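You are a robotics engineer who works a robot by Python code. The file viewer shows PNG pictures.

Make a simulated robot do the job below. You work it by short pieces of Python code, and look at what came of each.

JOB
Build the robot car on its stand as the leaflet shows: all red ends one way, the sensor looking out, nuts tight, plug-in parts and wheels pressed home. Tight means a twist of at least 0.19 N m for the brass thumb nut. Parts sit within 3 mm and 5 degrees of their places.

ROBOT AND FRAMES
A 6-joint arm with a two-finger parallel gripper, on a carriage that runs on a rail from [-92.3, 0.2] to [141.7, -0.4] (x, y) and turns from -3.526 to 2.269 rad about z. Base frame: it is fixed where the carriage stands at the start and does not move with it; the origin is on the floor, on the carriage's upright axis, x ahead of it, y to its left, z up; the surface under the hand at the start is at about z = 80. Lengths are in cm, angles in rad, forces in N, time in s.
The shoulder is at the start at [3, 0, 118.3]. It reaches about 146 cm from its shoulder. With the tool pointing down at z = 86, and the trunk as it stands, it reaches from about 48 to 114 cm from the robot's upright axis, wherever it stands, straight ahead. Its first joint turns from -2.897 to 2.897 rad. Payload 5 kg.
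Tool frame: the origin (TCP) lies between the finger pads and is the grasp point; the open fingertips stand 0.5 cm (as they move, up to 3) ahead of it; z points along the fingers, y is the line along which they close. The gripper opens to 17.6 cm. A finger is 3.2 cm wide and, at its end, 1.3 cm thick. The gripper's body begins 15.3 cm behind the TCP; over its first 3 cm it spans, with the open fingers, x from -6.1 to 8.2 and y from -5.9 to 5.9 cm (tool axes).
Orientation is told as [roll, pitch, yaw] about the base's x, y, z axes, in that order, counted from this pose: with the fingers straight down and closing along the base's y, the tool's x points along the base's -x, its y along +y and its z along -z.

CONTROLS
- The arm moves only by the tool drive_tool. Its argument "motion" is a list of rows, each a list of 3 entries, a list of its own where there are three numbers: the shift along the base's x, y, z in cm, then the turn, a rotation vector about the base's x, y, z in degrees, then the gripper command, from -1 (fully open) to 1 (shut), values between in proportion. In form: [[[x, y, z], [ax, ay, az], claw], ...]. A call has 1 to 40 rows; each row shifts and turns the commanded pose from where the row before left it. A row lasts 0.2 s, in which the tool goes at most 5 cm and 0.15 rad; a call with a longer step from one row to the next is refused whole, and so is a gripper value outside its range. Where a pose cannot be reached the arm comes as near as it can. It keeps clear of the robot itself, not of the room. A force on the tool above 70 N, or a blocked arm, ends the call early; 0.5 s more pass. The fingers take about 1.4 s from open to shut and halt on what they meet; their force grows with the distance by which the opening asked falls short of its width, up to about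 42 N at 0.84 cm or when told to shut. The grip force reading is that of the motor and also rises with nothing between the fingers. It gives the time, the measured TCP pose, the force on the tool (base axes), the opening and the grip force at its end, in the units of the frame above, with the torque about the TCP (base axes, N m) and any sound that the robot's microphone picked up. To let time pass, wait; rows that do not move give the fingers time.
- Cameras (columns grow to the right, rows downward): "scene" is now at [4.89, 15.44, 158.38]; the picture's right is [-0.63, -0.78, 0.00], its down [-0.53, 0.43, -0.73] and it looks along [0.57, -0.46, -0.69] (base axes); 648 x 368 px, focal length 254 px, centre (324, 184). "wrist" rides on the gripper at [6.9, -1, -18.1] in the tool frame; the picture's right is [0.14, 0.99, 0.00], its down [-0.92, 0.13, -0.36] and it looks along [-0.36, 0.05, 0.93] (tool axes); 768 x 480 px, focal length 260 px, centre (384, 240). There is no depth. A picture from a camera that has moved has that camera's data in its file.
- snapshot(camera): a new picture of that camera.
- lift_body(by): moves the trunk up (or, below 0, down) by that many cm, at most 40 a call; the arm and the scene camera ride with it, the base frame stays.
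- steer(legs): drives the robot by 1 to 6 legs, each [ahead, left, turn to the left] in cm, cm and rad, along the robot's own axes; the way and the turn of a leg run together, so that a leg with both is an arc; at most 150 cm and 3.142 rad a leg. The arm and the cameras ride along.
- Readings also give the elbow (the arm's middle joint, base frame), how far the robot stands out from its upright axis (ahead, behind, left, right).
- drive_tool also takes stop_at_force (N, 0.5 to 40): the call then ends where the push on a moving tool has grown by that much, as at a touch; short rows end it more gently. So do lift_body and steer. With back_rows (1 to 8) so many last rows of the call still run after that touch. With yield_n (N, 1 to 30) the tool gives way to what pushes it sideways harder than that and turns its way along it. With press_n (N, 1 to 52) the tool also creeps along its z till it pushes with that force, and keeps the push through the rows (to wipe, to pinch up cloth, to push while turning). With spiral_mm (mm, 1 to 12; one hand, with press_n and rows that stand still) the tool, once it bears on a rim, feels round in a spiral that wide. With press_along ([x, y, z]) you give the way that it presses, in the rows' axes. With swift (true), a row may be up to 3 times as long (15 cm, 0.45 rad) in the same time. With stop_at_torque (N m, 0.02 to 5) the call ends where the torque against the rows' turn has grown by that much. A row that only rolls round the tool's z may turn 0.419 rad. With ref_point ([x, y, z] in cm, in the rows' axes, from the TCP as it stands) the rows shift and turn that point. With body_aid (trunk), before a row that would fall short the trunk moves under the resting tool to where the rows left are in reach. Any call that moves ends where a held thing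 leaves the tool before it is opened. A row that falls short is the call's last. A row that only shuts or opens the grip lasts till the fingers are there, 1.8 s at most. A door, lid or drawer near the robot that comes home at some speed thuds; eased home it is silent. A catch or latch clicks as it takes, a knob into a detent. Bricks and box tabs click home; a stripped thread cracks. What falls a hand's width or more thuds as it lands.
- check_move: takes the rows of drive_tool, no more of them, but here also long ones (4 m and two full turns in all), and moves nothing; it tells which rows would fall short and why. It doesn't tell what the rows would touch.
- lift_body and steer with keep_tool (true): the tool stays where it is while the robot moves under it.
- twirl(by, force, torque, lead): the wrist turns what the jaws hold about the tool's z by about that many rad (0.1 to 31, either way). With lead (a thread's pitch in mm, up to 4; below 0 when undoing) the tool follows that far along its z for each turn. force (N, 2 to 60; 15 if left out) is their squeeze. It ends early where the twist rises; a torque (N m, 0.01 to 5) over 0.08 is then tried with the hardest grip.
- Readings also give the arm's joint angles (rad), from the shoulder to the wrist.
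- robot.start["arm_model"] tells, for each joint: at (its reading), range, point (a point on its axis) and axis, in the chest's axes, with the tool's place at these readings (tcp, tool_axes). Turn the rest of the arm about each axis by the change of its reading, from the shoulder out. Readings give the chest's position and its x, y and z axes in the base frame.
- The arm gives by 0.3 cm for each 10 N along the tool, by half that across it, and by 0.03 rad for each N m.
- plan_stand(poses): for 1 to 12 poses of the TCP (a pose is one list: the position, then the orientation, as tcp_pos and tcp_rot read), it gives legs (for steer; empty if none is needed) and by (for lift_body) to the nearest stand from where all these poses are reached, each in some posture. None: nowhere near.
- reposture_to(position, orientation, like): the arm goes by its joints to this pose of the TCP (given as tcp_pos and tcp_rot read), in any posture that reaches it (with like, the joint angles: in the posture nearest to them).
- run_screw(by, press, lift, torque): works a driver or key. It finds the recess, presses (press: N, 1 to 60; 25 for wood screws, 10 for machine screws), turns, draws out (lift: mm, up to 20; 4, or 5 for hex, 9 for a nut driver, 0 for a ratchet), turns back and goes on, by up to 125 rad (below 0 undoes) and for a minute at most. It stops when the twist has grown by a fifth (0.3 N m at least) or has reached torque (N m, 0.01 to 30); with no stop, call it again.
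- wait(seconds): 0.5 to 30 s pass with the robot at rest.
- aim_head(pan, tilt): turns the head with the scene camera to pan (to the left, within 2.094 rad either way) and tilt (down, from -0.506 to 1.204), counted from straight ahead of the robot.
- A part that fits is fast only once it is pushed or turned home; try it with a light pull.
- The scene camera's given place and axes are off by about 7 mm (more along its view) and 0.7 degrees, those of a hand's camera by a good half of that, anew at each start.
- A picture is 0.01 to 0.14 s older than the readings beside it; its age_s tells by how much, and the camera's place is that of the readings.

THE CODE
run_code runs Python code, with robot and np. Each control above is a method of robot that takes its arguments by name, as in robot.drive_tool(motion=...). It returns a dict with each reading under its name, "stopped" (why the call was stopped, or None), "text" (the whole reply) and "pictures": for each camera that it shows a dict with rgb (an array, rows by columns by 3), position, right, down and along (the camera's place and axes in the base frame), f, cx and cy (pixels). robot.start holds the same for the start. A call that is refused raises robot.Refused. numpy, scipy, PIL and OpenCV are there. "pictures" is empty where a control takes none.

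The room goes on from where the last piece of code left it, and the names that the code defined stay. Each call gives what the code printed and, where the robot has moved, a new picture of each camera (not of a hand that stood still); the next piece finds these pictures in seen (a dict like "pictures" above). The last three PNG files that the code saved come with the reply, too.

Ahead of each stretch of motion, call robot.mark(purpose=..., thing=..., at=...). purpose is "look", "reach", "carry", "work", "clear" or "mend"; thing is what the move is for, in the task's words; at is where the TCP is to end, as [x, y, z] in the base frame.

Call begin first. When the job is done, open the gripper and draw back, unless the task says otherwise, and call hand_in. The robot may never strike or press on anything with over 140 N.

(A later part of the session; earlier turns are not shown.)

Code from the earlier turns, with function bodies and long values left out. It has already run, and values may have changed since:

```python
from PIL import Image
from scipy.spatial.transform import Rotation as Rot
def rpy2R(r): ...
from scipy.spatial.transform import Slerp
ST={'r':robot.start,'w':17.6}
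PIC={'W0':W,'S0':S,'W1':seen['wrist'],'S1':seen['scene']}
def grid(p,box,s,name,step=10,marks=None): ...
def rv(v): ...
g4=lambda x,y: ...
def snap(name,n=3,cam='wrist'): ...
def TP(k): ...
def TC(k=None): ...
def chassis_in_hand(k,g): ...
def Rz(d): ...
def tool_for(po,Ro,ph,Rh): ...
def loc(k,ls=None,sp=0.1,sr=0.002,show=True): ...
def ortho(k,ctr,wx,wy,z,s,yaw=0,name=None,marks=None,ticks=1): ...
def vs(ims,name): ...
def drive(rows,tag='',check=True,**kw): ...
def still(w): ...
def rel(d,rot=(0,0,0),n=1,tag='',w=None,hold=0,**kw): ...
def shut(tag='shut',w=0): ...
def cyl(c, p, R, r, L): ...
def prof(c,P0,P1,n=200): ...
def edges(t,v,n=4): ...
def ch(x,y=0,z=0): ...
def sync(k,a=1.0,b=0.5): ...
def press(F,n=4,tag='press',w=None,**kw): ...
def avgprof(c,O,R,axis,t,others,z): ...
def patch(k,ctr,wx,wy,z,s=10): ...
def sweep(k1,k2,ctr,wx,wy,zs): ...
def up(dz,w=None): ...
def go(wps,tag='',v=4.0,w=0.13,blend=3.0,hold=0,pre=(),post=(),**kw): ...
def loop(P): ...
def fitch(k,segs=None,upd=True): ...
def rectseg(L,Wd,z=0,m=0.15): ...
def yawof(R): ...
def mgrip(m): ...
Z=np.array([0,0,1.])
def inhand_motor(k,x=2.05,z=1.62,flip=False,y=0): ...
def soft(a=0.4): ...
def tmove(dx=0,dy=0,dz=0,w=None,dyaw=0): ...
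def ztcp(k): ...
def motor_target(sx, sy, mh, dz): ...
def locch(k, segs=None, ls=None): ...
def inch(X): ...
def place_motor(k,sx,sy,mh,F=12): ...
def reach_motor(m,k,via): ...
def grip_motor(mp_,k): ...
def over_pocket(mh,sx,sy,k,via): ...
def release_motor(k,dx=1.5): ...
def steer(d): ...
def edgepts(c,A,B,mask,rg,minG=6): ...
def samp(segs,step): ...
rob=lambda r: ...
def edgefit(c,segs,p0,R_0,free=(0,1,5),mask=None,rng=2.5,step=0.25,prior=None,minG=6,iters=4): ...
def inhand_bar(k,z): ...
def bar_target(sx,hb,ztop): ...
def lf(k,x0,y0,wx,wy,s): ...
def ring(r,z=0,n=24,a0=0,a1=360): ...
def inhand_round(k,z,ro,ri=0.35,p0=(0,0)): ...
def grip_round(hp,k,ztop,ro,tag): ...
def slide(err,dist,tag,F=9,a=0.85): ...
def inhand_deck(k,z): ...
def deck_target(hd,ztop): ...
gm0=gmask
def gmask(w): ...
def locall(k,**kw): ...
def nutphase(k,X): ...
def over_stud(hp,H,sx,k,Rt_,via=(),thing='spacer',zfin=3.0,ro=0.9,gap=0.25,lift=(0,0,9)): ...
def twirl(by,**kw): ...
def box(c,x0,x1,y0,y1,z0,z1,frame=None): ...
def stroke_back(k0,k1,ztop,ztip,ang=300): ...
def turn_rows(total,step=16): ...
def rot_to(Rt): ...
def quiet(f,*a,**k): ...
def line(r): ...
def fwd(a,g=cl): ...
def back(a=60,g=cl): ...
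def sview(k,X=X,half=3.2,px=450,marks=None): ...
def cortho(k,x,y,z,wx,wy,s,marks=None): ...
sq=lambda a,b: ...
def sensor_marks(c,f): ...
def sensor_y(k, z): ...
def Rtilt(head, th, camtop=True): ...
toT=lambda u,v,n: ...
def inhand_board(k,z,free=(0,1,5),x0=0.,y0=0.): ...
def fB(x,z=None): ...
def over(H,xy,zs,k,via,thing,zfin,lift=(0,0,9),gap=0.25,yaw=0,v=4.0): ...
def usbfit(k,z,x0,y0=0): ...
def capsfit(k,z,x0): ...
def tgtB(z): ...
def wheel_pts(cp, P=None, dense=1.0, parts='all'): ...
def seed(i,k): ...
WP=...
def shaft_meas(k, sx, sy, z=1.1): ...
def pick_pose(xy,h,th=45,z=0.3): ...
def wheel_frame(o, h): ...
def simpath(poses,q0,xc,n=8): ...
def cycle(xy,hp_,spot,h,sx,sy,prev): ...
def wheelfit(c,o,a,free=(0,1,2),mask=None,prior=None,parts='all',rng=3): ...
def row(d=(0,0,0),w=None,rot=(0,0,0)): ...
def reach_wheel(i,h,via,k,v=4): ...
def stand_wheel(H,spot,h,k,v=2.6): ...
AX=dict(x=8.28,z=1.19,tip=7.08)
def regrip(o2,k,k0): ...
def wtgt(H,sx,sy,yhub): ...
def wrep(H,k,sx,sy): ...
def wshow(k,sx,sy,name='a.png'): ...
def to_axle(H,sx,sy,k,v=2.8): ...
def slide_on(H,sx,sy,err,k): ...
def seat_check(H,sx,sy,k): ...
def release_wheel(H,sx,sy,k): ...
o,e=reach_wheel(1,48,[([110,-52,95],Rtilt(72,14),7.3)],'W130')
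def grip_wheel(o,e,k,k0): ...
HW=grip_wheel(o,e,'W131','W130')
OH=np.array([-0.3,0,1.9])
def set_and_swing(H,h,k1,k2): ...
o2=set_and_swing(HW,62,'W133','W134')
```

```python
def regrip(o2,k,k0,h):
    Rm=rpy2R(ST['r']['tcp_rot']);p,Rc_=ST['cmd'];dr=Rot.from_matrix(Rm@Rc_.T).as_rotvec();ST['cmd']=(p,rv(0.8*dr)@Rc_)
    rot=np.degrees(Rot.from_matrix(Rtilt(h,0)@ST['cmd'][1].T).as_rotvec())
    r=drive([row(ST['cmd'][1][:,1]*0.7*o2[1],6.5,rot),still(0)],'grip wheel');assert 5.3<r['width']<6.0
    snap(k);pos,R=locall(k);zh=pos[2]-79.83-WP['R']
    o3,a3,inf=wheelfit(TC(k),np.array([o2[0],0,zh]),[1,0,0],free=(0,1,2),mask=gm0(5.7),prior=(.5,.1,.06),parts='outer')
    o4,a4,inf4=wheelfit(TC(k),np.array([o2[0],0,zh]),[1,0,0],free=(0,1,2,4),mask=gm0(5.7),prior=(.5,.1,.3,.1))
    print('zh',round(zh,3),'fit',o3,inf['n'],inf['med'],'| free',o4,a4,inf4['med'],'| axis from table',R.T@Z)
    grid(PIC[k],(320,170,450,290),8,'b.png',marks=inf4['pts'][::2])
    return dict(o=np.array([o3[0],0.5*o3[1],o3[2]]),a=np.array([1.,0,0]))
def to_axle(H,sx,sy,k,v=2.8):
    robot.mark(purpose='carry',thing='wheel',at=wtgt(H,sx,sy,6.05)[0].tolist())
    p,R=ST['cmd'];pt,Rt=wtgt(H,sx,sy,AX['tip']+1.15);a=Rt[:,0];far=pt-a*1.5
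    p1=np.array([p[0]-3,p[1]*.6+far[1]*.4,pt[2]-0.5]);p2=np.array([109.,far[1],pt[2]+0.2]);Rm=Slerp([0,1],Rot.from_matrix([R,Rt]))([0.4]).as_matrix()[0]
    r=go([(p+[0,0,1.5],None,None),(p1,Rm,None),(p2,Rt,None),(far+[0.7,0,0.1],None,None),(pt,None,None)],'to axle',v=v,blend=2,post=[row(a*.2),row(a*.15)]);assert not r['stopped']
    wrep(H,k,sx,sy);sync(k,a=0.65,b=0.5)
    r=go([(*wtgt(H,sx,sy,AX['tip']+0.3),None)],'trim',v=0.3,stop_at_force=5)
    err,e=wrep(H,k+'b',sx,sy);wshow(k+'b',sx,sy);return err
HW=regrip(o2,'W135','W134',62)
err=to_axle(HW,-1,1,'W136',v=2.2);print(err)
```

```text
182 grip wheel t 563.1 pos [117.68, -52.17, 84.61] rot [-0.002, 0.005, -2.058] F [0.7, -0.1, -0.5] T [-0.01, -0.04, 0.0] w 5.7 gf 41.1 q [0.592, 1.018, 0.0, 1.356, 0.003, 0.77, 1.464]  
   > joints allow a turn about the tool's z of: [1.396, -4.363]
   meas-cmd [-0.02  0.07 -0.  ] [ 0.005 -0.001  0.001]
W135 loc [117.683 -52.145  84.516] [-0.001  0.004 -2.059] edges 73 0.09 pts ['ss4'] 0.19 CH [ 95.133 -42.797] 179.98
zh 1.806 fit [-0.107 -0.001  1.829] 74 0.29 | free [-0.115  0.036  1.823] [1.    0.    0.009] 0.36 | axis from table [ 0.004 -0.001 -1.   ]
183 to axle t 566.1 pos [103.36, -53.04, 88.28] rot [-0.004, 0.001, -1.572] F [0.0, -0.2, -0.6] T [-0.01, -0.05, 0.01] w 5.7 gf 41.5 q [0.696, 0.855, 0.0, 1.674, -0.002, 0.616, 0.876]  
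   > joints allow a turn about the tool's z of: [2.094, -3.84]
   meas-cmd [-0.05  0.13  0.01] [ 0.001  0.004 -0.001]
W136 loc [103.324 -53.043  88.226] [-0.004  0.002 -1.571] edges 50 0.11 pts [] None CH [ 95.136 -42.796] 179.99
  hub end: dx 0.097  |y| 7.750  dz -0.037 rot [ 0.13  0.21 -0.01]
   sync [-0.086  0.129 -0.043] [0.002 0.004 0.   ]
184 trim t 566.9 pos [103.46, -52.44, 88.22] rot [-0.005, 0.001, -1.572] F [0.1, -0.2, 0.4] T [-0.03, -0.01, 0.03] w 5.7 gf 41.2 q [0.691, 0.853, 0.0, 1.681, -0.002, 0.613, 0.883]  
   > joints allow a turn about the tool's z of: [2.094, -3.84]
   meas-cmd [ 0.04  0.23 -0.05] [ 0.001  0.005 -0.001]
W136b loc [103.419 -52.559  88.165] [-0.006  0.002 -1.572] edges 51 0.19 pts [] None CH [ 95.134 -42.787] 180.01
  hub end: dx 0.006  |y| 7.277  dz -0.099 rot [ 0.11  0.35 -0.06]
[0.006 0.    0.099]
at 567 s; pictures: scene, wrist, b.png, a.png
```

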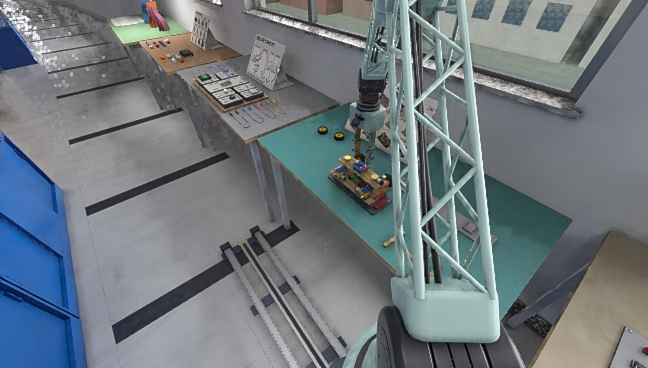

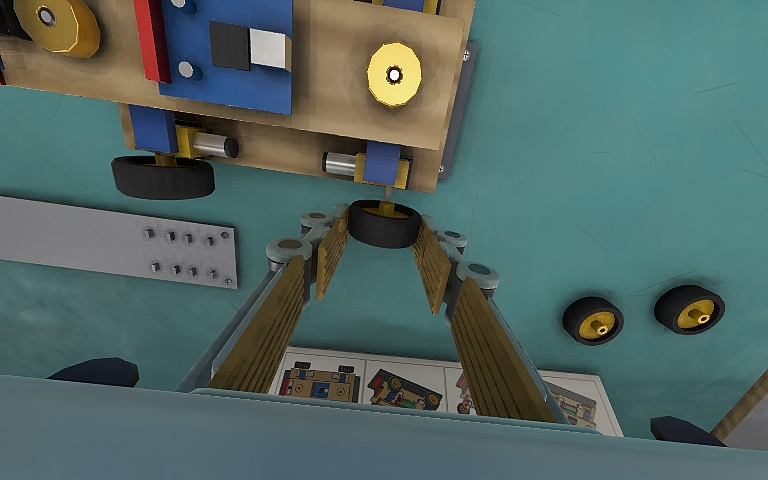

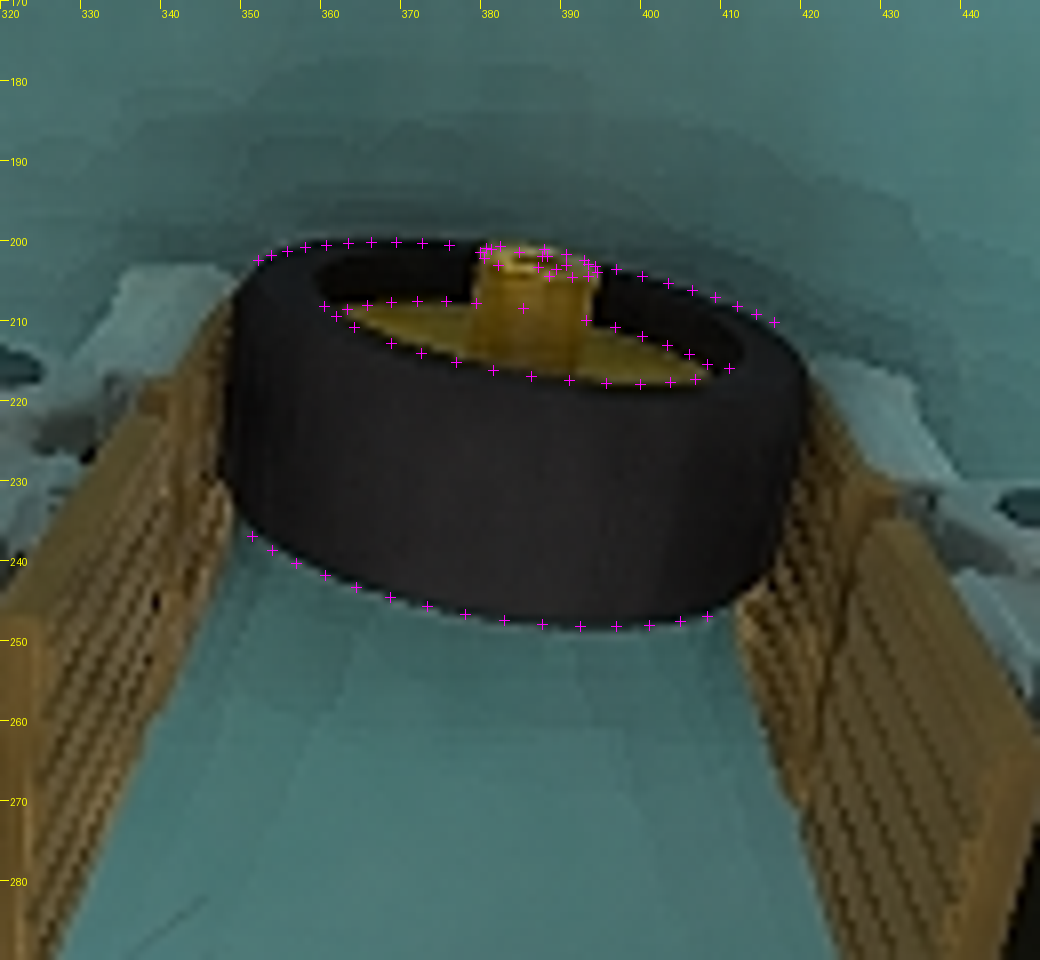

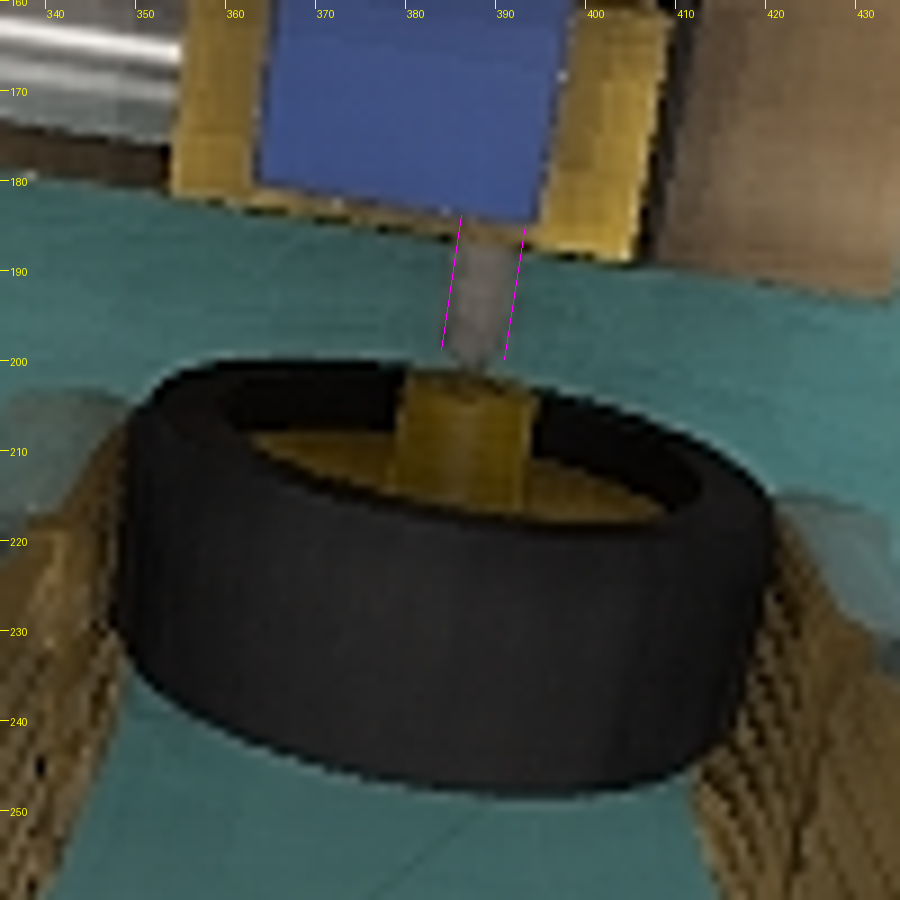

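```python
r=slide_on(HW,-1,1,err+[0,0,0.05],'W137')
```

```text
185 slide wheel on t 569.6 pos [103.38, -51.31, 88.31] rot [-0.006, 0.0, -1.564] F [-3.4, -1.4, -0.9] T [-0.01, 0.08, 0.23] w 5.7 gf 41.4 q [0.679, 0.845, 0.0, 1.702, -0.005, 0.599, 0.89] STOP stopped in row 11: the force on the tool changed by as much as was asked; the commanded pose now lies on the row's line, as far along as the tool got
   > joints allow a turn about the tool's z of: [2.094, -3.84]
   > heard: snap
   > stopped in row 11: the force on the tool changed by as much as was asked; the commanded pose now lies on the row's line, as far along as the tool got
   meas-cmd [-0.04 -0.   -0.08] [-0.     0.006  0.007]
W137 loc [103.377 -51.28   88.283] [-0.006  0.001 -1.564] edges 52 0.15 pts ['ss3'] 0.62 CH [ 95.111 -42.769] 180.07
  hub end: dx 0.050  |y| 6.027  dz 0.016 rot [0.03 0.34 0.3 ]
at 570 s; pictures: scene, wrist, a.png
```

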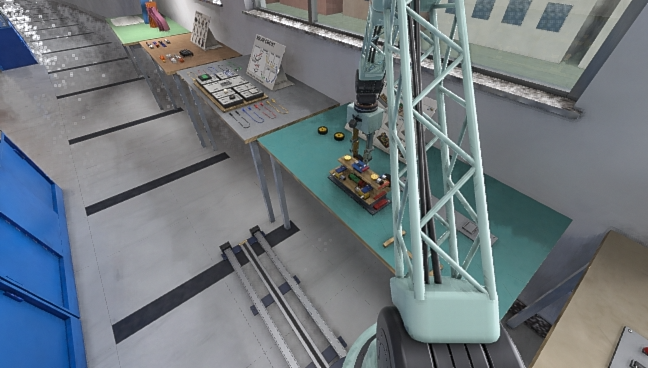

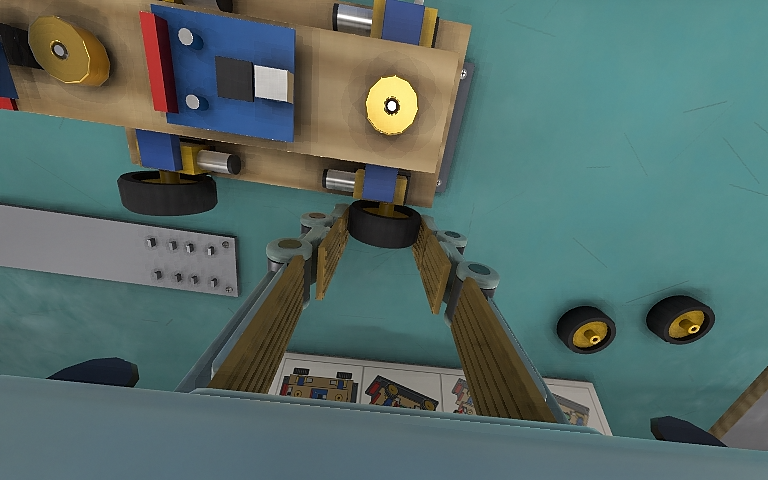

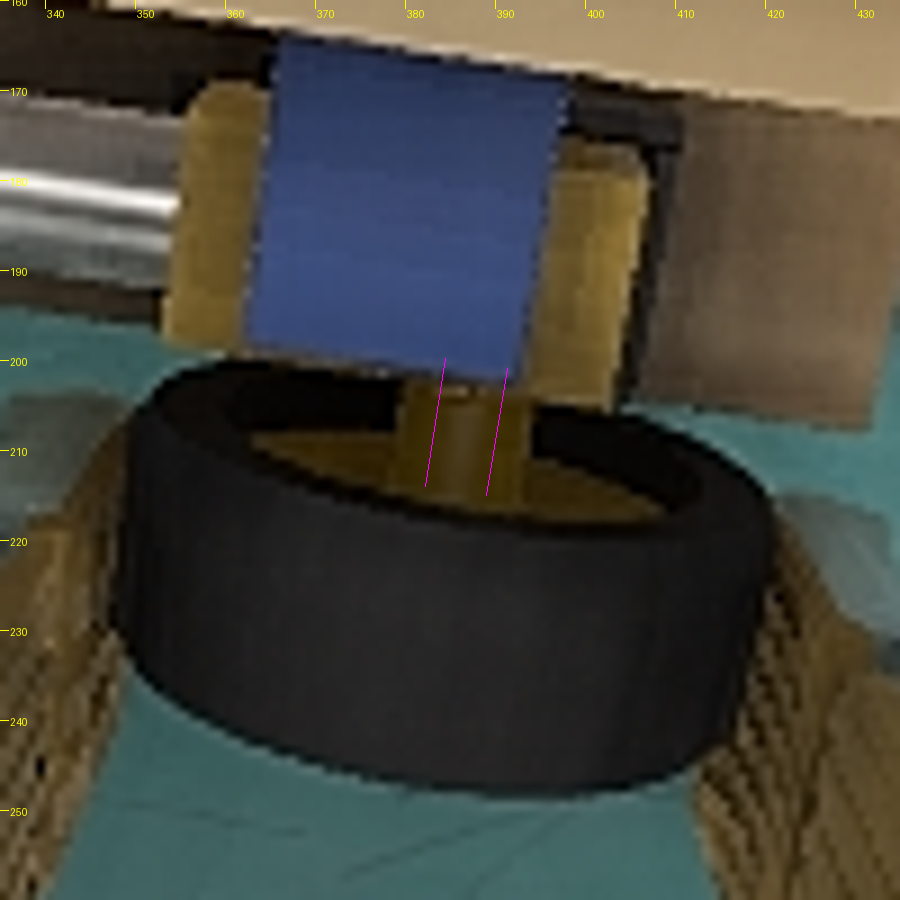

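```python
def seat_check(H,sx,sy,k):
    a=wtgt(H,sx,sy,7)[1][:,0];F=np.array(ST['r']['contact_force']);ease=0.012*(F-a*(F@a))
    robot.mark(purpose='work',thing='wheel',at=ST['cmd'][0].tolist())
    r=drive([row(a*.12+ease),row(a*.1),row(),row()],'press wheel');wrep(H,k,sx,sy)
    r=drive([row(-a*.22),row(-a*.17),row(),row(),row()],'light pull');wrep(H,k+'b',sx,sy);return r
r=seat_check(HW,-1,1,'W138')
```

```text
186 press wheel t 570.5 pos [103.37, -51.31, 88.31] rot [-0.006, 0.0, -1.564] F [-0.8, -4.6, -1.2] T [-0.1, 0.05, 0.2] w 5.7 gf 41.8 q [0.679, 0.845, 0.0, 1.703, -0.005, 0.599, 0.89]  
   > mean force: [-1.7, -4.85, -0.67]
   > joints allow a turn about the tool's z of: [2.094, -3.84]
   meas-cmd [-0.01 -0.22 -0.07] [-0.     0.006  0.007]
W138 loc [103.357 -51.261  88.288] [-0.006  0.    -1.564] edges 53 0.11 pts ['ss3'] 0.48 CH [ 95.089 -42.758] 180.12
  hub end: dx 0.051  |y| 6.028  dz 0.020 rot [0.02 0.32 0.24]
187 light pull t 571.6 pos [103.4, -51.42, 88.32] rot [-0.006, 0.003, -1.561] F [-2.0, 6.0, -0.3] T [0.0, 0.01, 0.24] w 5.7 gf 41.7 q [0.681, 0.846, 0.0, 1.698, -0.002, 0.604, 0.883]  
   > mean force: [-2.65, 5.39, -0.17]
   > joints allow a turn about the tool's z of: [2.094, -3.84]
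   meas-cmd [ 0.02  0.06 -0.06] [0.003 0.006 0.01 ]
W138b loc [103.349 -51.308  88.285] [-0.006  0.004 -1.56 ] edges 53 0.09 pts [] None CH [ 95.09  -42.773] 180.01
  hub end: dx 0.061  |y| 6.037  dz 0.025 rot [0.21 0.34 0.62]
at 572 s; pictures: scene, wrist
```

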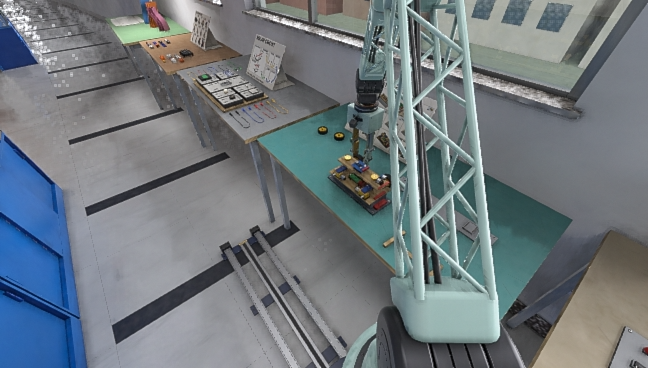

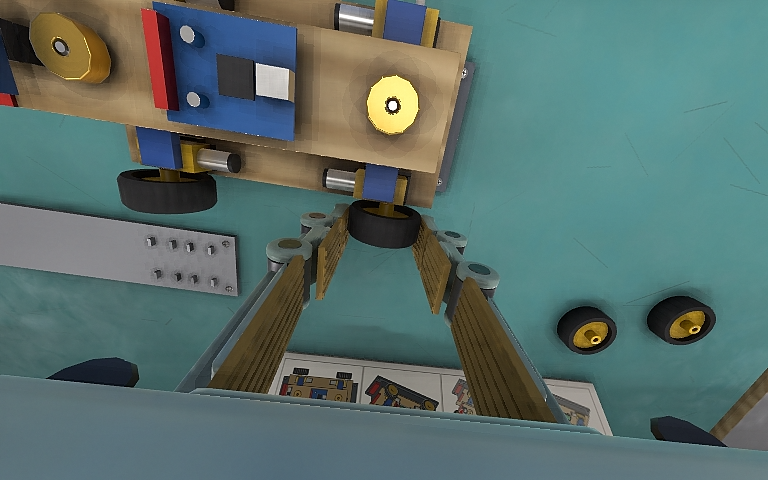

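```python
release_wheel(HW,-1,1,'W139')
o,e=reach_wheel(3,-90,[([111,-53,96],Rtilt(135,0),7.3),([120,-54,96],Rtilt(200,5),7.3),([127,-58,93],Rtilt(252,27),7.3)],'W140')
```

```text
188 clear t 573.3 pos [103.31, -52.64, 93.41] rot [-0.004, 0.003, -1.571] F [-0.5, -0.7, 0.1] T [0.06, 0.06, 0.01] w 7.35 gf 0.1 q [0.693, 0.796, 0.0, 1.669, 0.0, 0.682, 0.878]  
   > joints allow a turn about the tool's z of: [2.094, -3.84]
   meas-cmd [-0.07 -0.04  0.03] [ 0.003  0.004 -0.   ]
189 to wheel t 579.7 pos [129.96, -60.82, 83.49] rot [0.003, 0.786, 1.581] F [-0.7, -0.2, 0.0] T [-0.01, 0.06, -0.01] w 7.35 gf 0.0 q [0.393, 1.187, 0.0, 1.21, -1.171, 0.789, -1.082]  
   > joints allow a turn about the tool's z of: [4.014, -1.92]
   meas-cmd [ 0.11  0.07 -0.05] [-0.001  0.002  0.008]
wheel [129.683 -62.098  79.83 ] 199 0.34 lateral 0.14 along 0.05 corner z 0.24
at 580 s; pictures: scene, wrist, a.png
```

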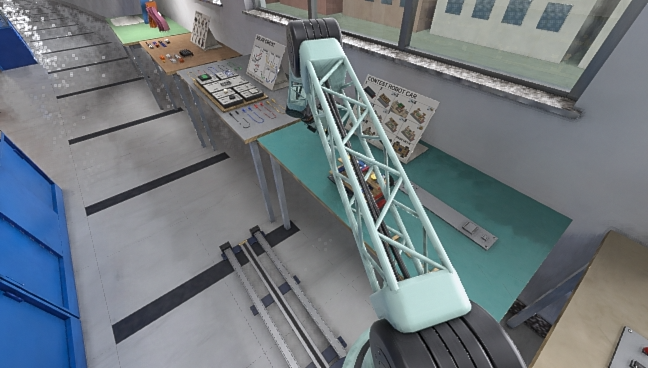

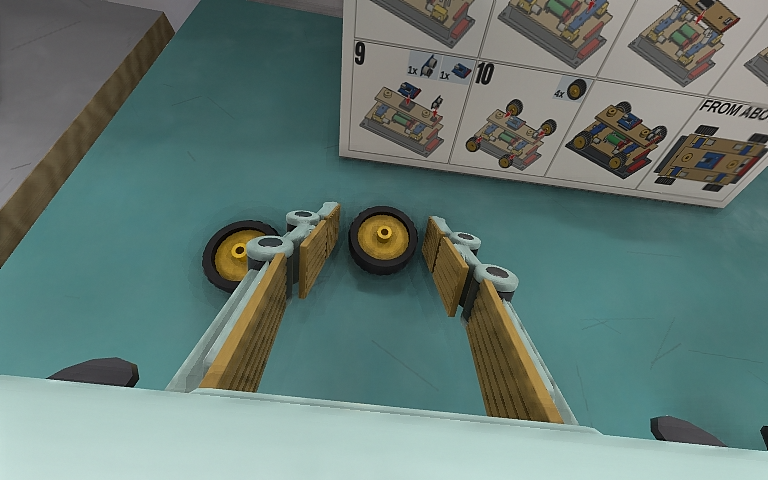

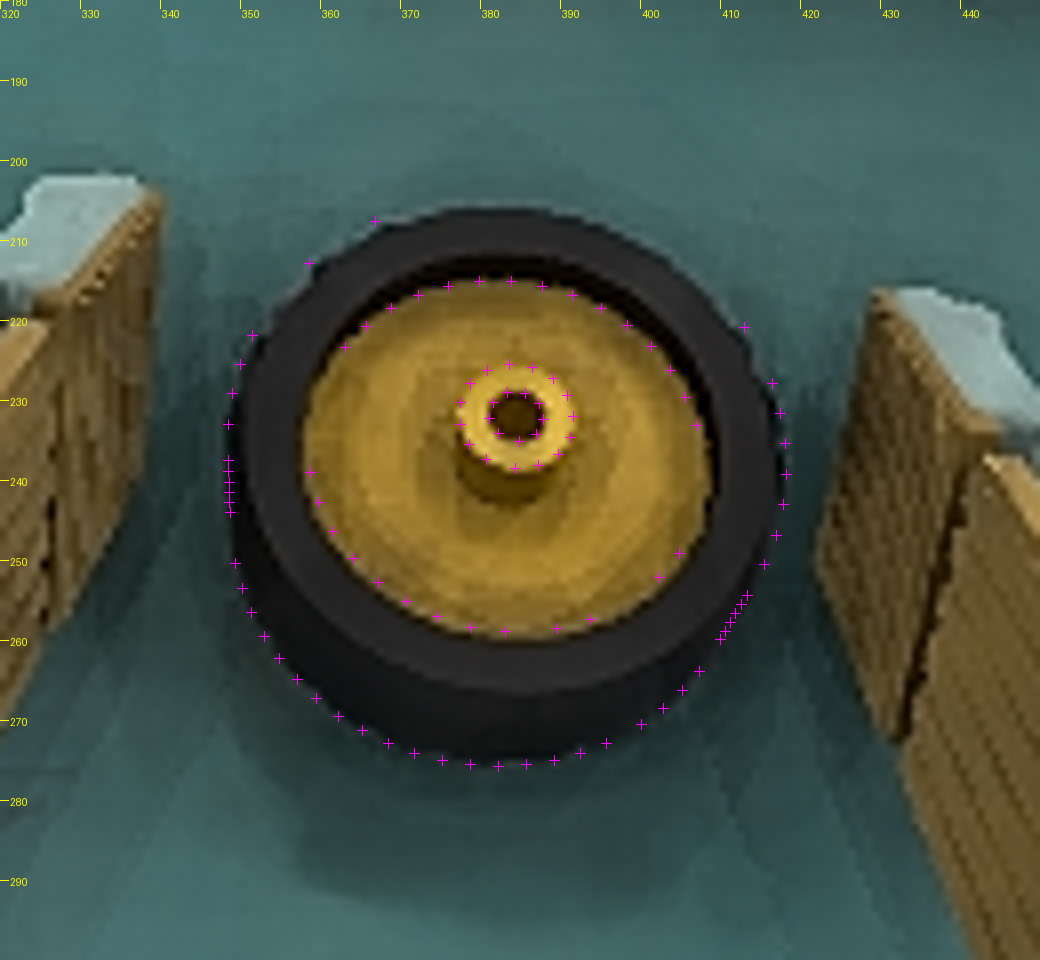

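```python
HW=grip_wheel(o,e,'W141','W140')
stand_wheel(HW,(118.5,-36.5),-90,'W142')
```

```text
190 grip wheel t 580.8 pos [129.83, -60.86, 83.72] rot [0.002, 0.786, 1.581] F [-0.8, 0.0, -0.3] T [0.02, 0.01, 0.01] w 5.72 gf 41.1 q [0.394, 1.183, 0.0, 1.215, -1.175, 0.785, -1.079]  
   > joints allow a turn about the tool's z of: [4.014, -1.92]
   meas-cmd [0.08 0.03 0.08] [-0.001  0.001  0.009]
in hand [-1.882  0.     3.603] fit [-1.872  0.034  3.596] 180 0.4
191 stand wheel t 584.7 pos [118.54, -39.34, 84.35] rot [-0.01, -0.786, 1.58] F [0.6, 0.1, -1.3] T [0.03, 0.0, 0.01] w 5.72 gf 41.3 q [0.675, 1.223, 0.0, 1.086, 0.597, 1.421, -2.524]  
   > joints allow a turn about the tool's z of: [5.411, -0.349]
   meas-cmd [ 0.    0.07 -0.2 ] [ 0.001 -0.007  0.002]
in hand [-1.926  0.033  3.721] 190 0.41 axis [-0.004 -1.    -0.002] gap 0.44416072856785993 finger corner 1.1746342314013987
at 585 s; pictures: scene, wrist, a.png
```

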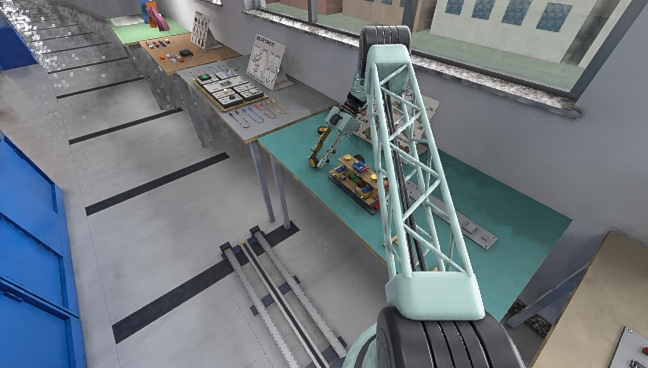

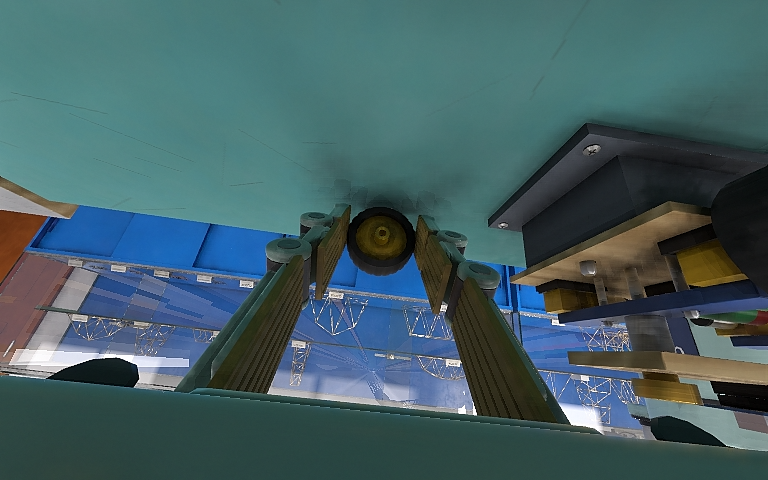

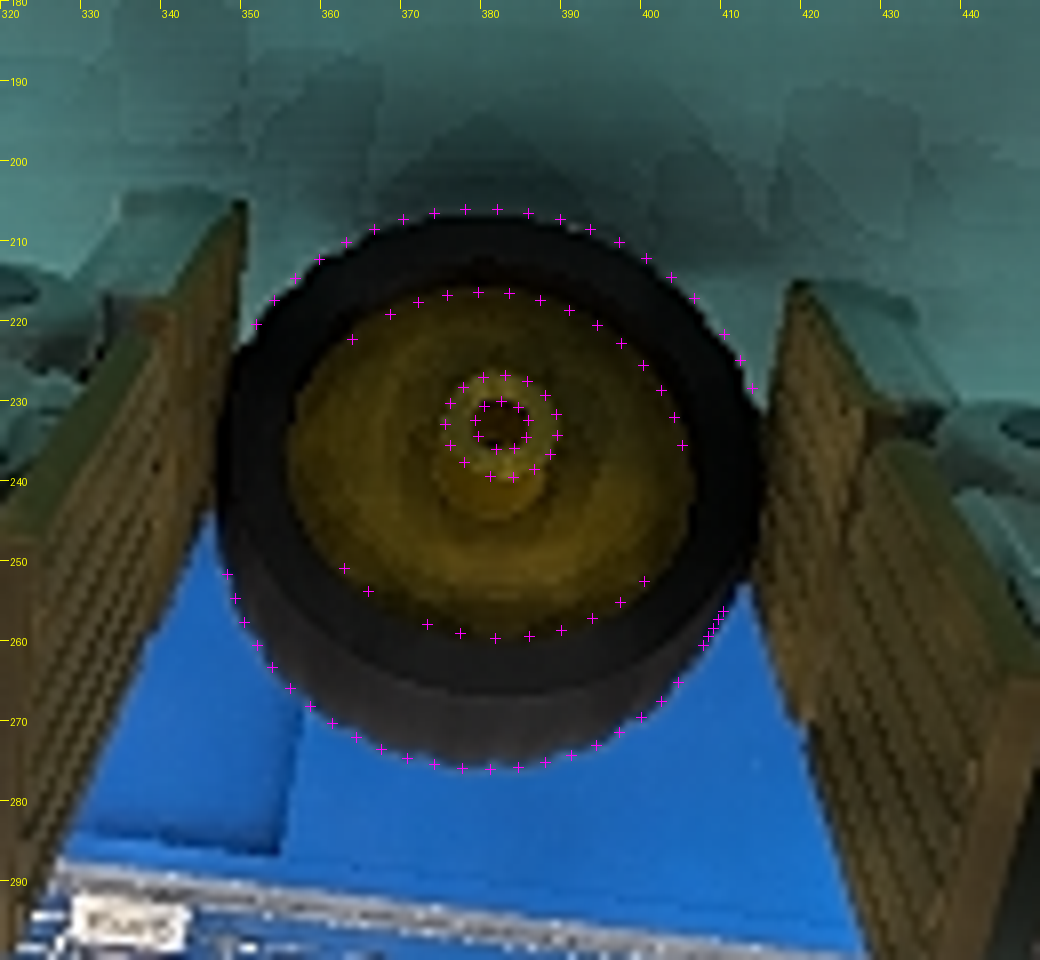

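```python
o2=set_and_swing(HW,-90,'W143','W144')
```

```text
192 set down t 586.4 pos [118.57, -39.32, 83.9] rot [-0.01, -0.783, 1.58] F [0.2, 0.1, 0.1] T [-0.01, 0.02, -0.03] w 5.72 gf 41.8 q [0.675, 1.229, 0.0, 1.084, 0.595, 1.415, -2.525] STOP stopped in row 6: the force on the tool changed by as much as was asked; the commanded pose now lies on the row's line, as far along as the tool got
   > joints allow a turn about the tool's z of: [5.411, -0.349]
   > stopped in row 6: the force on the tool changed by as much as was asked; the commanded pose now lies on the row's line, as far along as the tool got
   meas-cmd [0.03 0.09 0.  ] [-0.002 -0.007  0.002]
axle over table 2.804306574167356
193 swing upright t 589.1 pos [118.81, -35.68, 84.62] rot [-0.01, 0.001, 1.57] F [-0.6, -0.7, -0.9] T [-0.01, 0.01, 0.07] w 6.99 gf 0.1 q [0.426, 0.932, 0.0, 1.583, 0.007, 0.62, -2.0]  
   > joints allow a turn about the tool's z of: [4.887, -0.873]
   meas-cmd [0.28 0.03 0.01] [-0.001 -0.01  -0.001]
zh 1.9047863184719303 fit [0.183 0.049 1.911] [ 1.    -0.004  0.001] 94 0.18
at 589 s; pictures: scene, wrist, a.png
```

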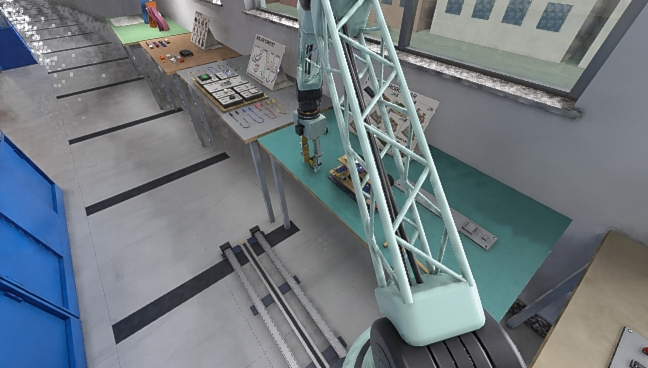

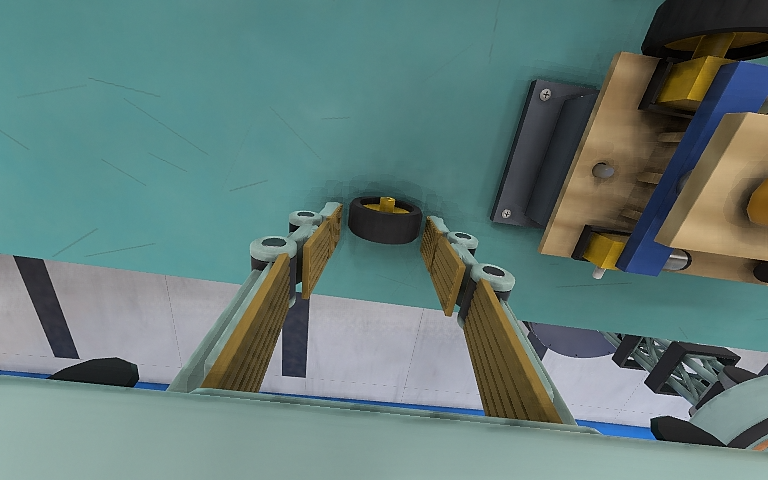

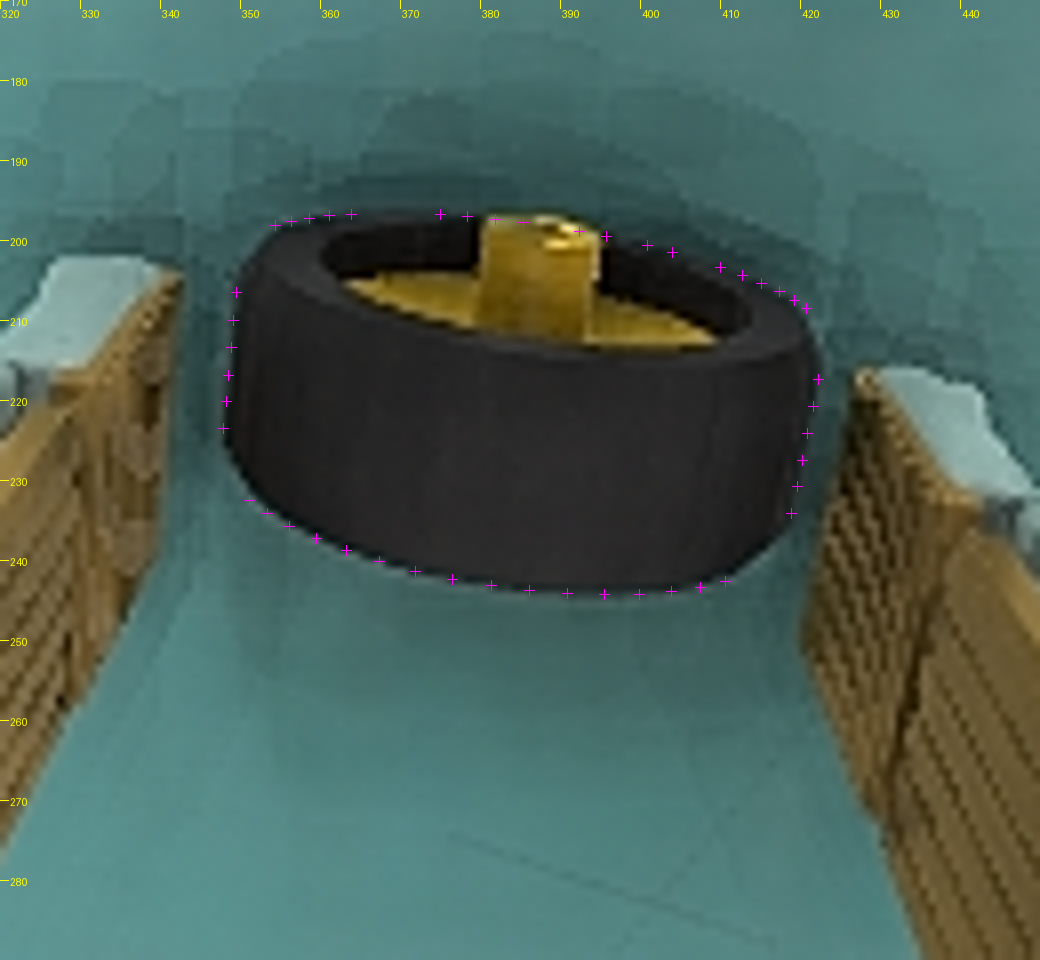

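```python
def regrip(o2,k,k0,h):
    Rm=rpy2R(ST['r']['tcp_rot']);p,Rc_=ST['cmd'];dr=Rot.from_matrix(Rm@Rc_.T).as_rotvec();ST['cmd']=(p,rv(0.6*dr)@Rc_)
    rot=np.degrees(Rot.from_matrix(Rtilt(h,0)@ST['cmd'][1].T).as_rotvec());dx=o2[0]+0.15
    r=drive([row(ST['cmd'][1]@[dx,0.7*o2[1],0],6.6,rot),still(0)],'grip wheel');assert 5.3<r['width']<6.0
    snap(k);pos,R=locall(k);zh=pos[2]-79.83-WP['R']
    o3,a3,inf=wheelfit(TC(k),np.array([-0.15,0,zh]),[1,0,0],free=(0,1,2),mask=gm0(5.7),prior=(.5,.1,.06),parts='outer')
    o4,a4,inf4=wheelfit(TC(k),o3,[1,0,0],free=(0,1,2,4),mask=gm0(5.7),prior=(.5,.1,.3,.1))
    print('zh',round(zh,3),'fit',o3,inf['n'],inf['med'],'| free',o4,a4,inf4['med'],'| axis from table',R.T@Z)
    grid(PIC[k],(320,170,450,290),8,'b.png',marks=inf4['pts'][::2])
    return dict(o=np.array([o3[0],0.5*o3[1],o3[2]]),a=np.array([1.,0,0]))
HW=regrip(o2,'W145','W144',-90)
err=to_axle(HW,1,-1,'W146');print(err)
```

```text
194 grip wheel t 590.3 pos [118.58, -36.04, 84.7] rot [0.002, 0.0, 1.57] F [0.5, 0.5, 0.0] T [-0.01, 0.0, -0.01] w 5.69 gf 41.9 q [0.429, 0.935, 0.0, 1.573, -0.002, 0.634, -1.997]  
   > joints allow a turn about the tool's z of: [4.887, -0.873]
   meas-cmd [ 0.09 -0.    0.09] [ 0.     0.002 -0.001]
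W145 loc [118.555 -36.029  84.601] [0.002 0.    1.57 ] edges 78 0.1 pts ['ss3', 'ss4'] 0.19 CH [ 95.1   -42.793] 179.88
zh 1.891 fit [-0.209  0.006  1.912] 67 0.2 | free [-0.191  0.008  1.833] [1.    0.    0.013] 0.27 | axis from table [ 0.     0.002 -1.   ]
195 to axle t 594.0 pos [86.82, -32.41, 88.28] rot [0.002, 0.0, 1.57] F [0.7, 0.0, 0.1] T [0.03, 0.0, 0.05] w 5.69 gf 41.7 q [0.604, 0.66, 0.0, 2.285, -0.003, 0.199, -2.169]  
   > joints allow a turn about the tool's z of: [5.236, -0.873]
   meas-cmd [-0.02  0.09 -0.07] [0.    0.002 0.001]
W146 loc [ 86.788 -32.448  88.244] [ 0.001 -0.     1.571] edges 50 0.1 pts ['ss2'] 0.25 CH [ 95.117 -42.81 ] 179.84
  hub end: dx 0.076  |y| 7.949  dz -0.109 rot [0.01 0.08 0.17]
   sync [-0.057  0.057 -0.108] [0.    0.001 0.002]
196 trim t 595.1 pos [87.04, -32.99, 88.5] rot [0.002, 0.0, 1.57] F [-0.4, 0.6, -0.6] T [-0.01, -0.02, 0.04] w 5.69 gf 41.7 q [0.611, 0.66, 0.0, 2.274, -0.005, 0.208, -2.175]  
   > joints allow a turn about the tool's z of: [5.236, -0.873]
   meas-cmd [0.17 0.03 0.15] [0.    0.002 0.002]
W146b loc [ 87.041 -33.041  88.364] [0.002 0.001 1.57 ] edges 49 0.16 pts ['ss2'] 0.43 CH [ 95.143 -42.819] 179.85
  hub end: dx -0.150  |y| 7.364  dz 0.014 rot [-0.05  0.12  0.11]
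[-0.15   0.    -0.014]
at 595 s; pictures: scene, wrist, b.png, a.png
```

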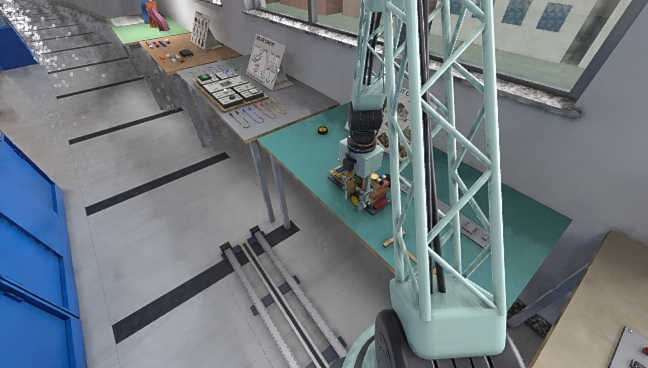

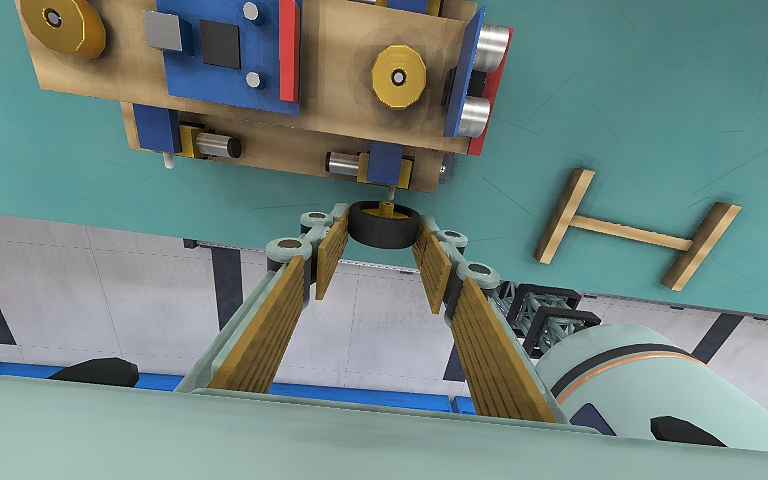

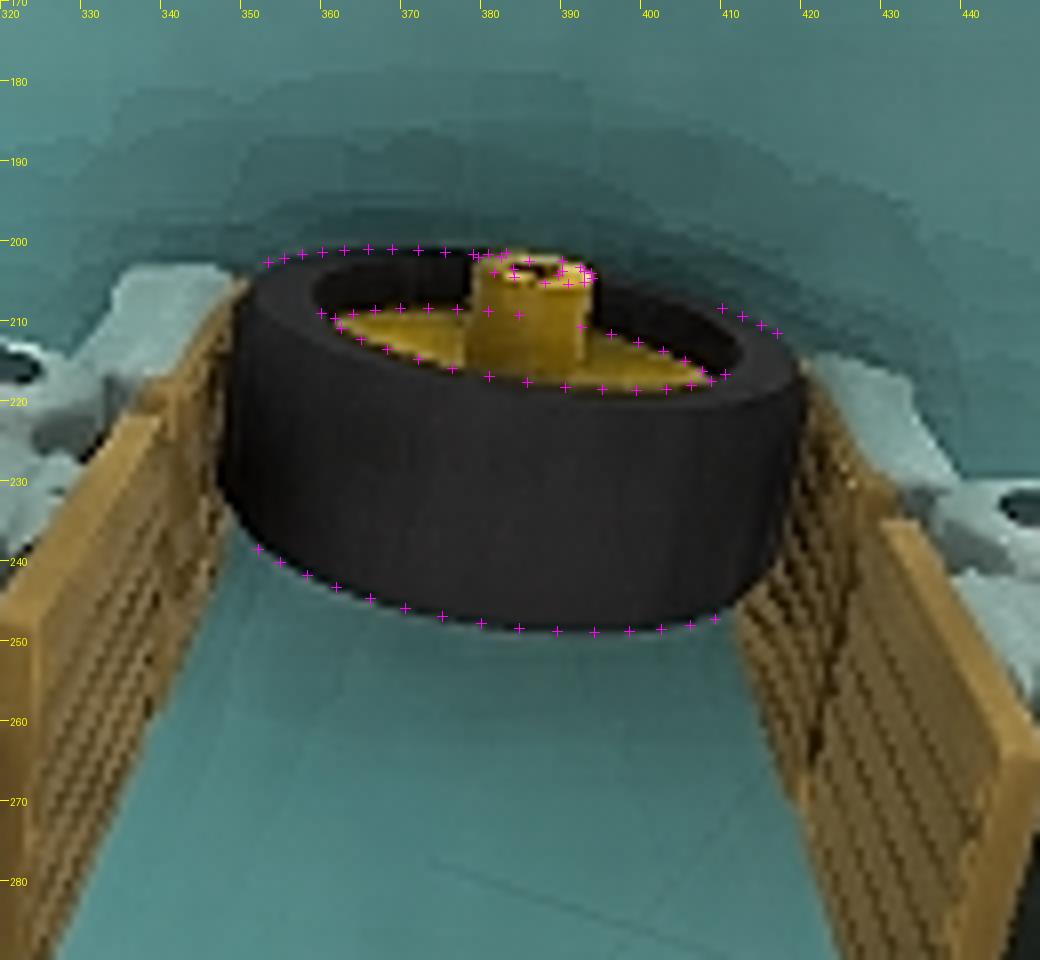

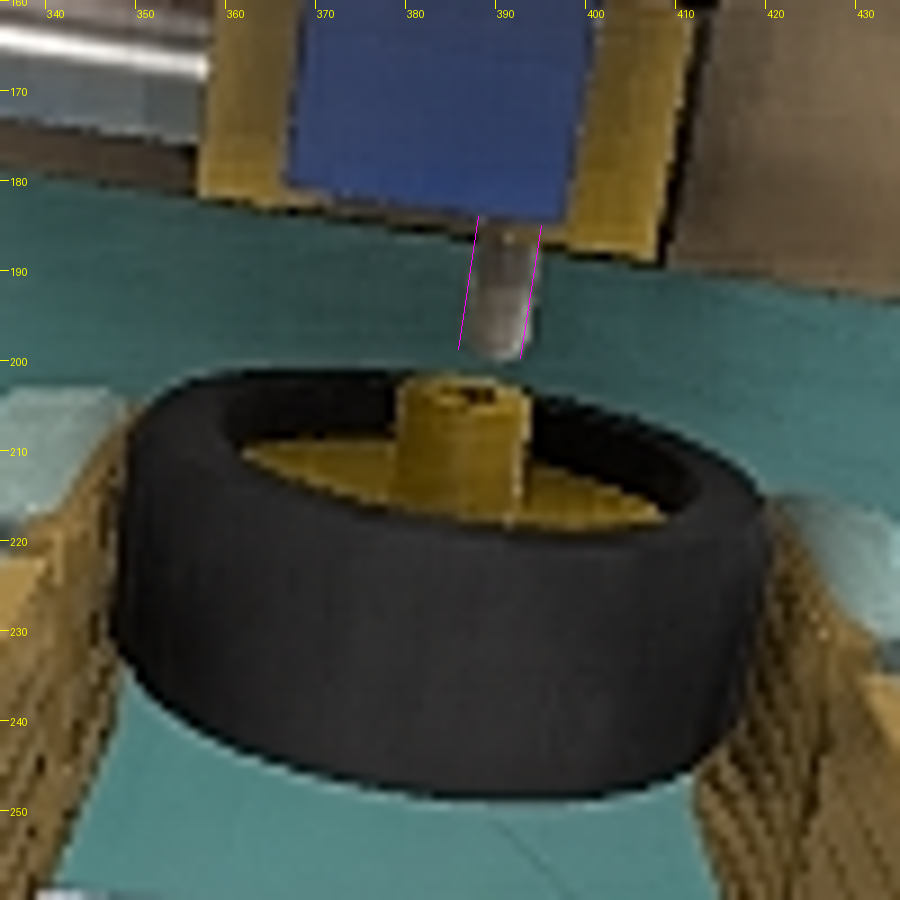

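```python
a=wtgt(HW,1,-1,7)[1][:,0]
r=drive([row(np.array([-0.19,0,0])+a*0.1)],'trim',stop_at_force=5)
err,e=wrep(HW,'W147',1,-1);wshow('W147',1,-1);print(err)
```

```text
197 trim t 595.7 pos [86.96, -33.04, 88.3] rot [0.0, 0.0, 1.57] F [-1.5, -0.6, -0.7] T [0.02, 0.01, 0.02] w 5.69 gf 41.4 q [0.614, 0.66, 0.0, 2.278, 0.0, 0.204, -2.183]  
   > joints allow a turn about the tool's z of: [5.236, -0.873]
   meas-cmd [ 0.28  0.08 -0.05] [ 0.    -0.     0.002]
W147 loc [ 86.801 -33.095  88.332] [0.001 0.001 1.57 ] edges 47 0.19 pts ['ss2'] 0.28 CH [ 95.127 -42.806] 179.83
  hub end: dx 0.075  |y| 7.294  dz -0.019 rot [-0.03  0.06  0.11]
[ 0.075 -0.     0.019]
at 596 s; pictures: scene, wrist, a.png
```

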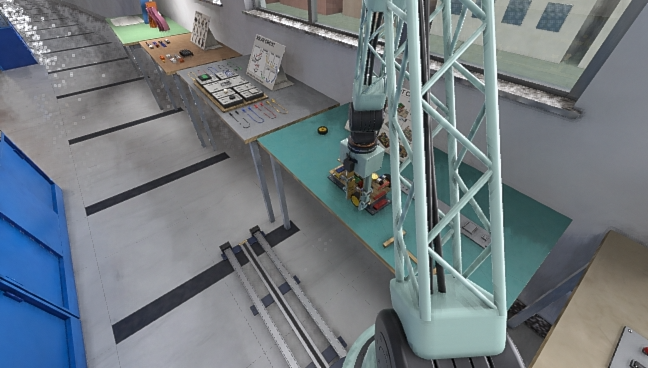

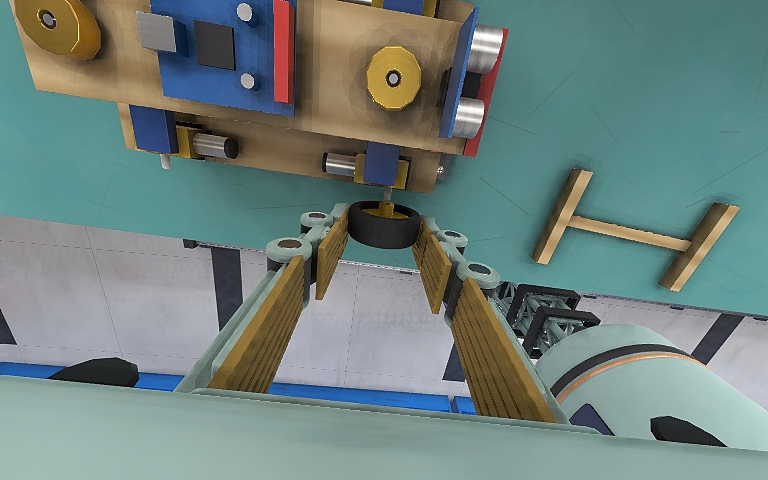

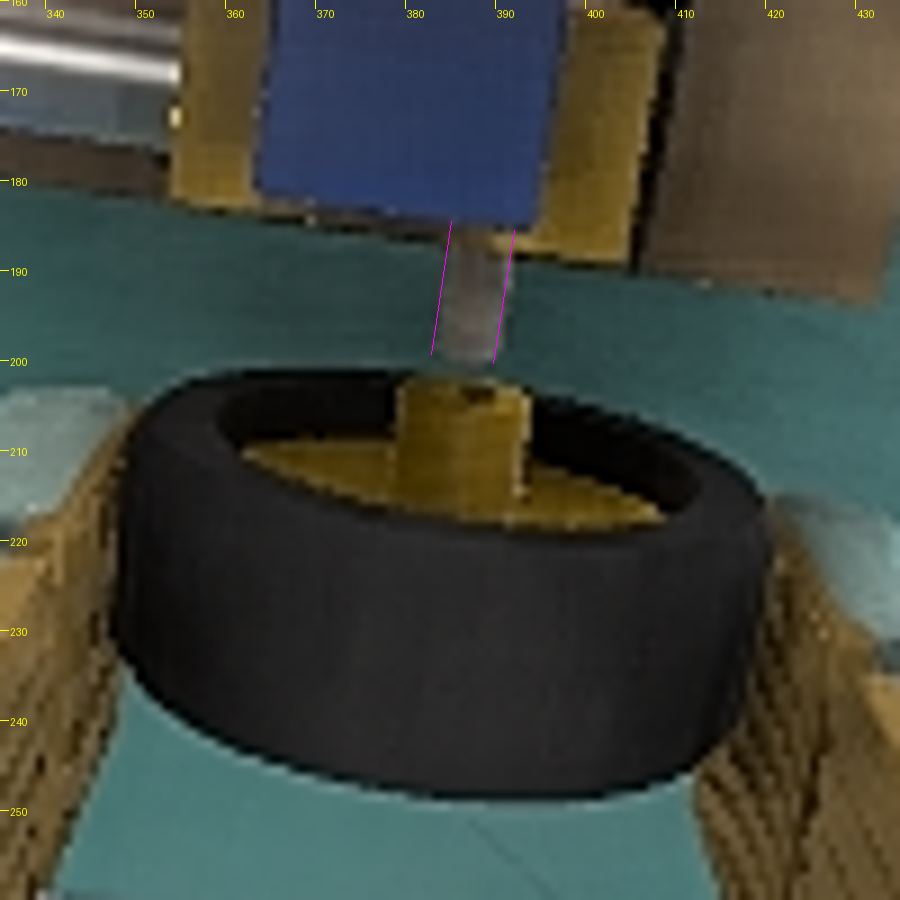

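```python
r=slide_on(HW,1,-1,np.array([0.01,0,0.03]),'W148')
```

```text
198 slide wheel on t 598.4 pos [86.8, -34.4, 88.4] rot [0.005, -0.004, 1.574] F [-1.5, 0.0, -1.5] T [0.01, 0.0, 0.05] w 5.69 gf 41.2 q [0.632, 0.665, 0.0, 2.26, -0.003, 0.22, -2.203] STOP stopped in row 12: the force on the tool changed by as much as was asked; the commanded pose now lies on the row's line, as far along as the tool got
   > joints allow a turn about the tool's z of: [5.236, -0.698]
   > heard: snap
   > stopped in row 12: the force on the tool changed by as much as was asked; the commanded pose now lies on the row's line, as far along as the tool got
   meas-cmd [ 0.12 -0.    0.02] [0.004 0.005 0.006]
W148 loc [ 86.814 -34.414  88.345] [ 0.004 -0.003  1.573] edges 50 0.15 pts [] None CH [ 95.123 -42.814] 179.89
  hub end: dx 0.045  |y| 5.999  dz -0.014 rot [0.19 0.25 0.25]
at 598 s; pictures: scene, wrist, a.png
```

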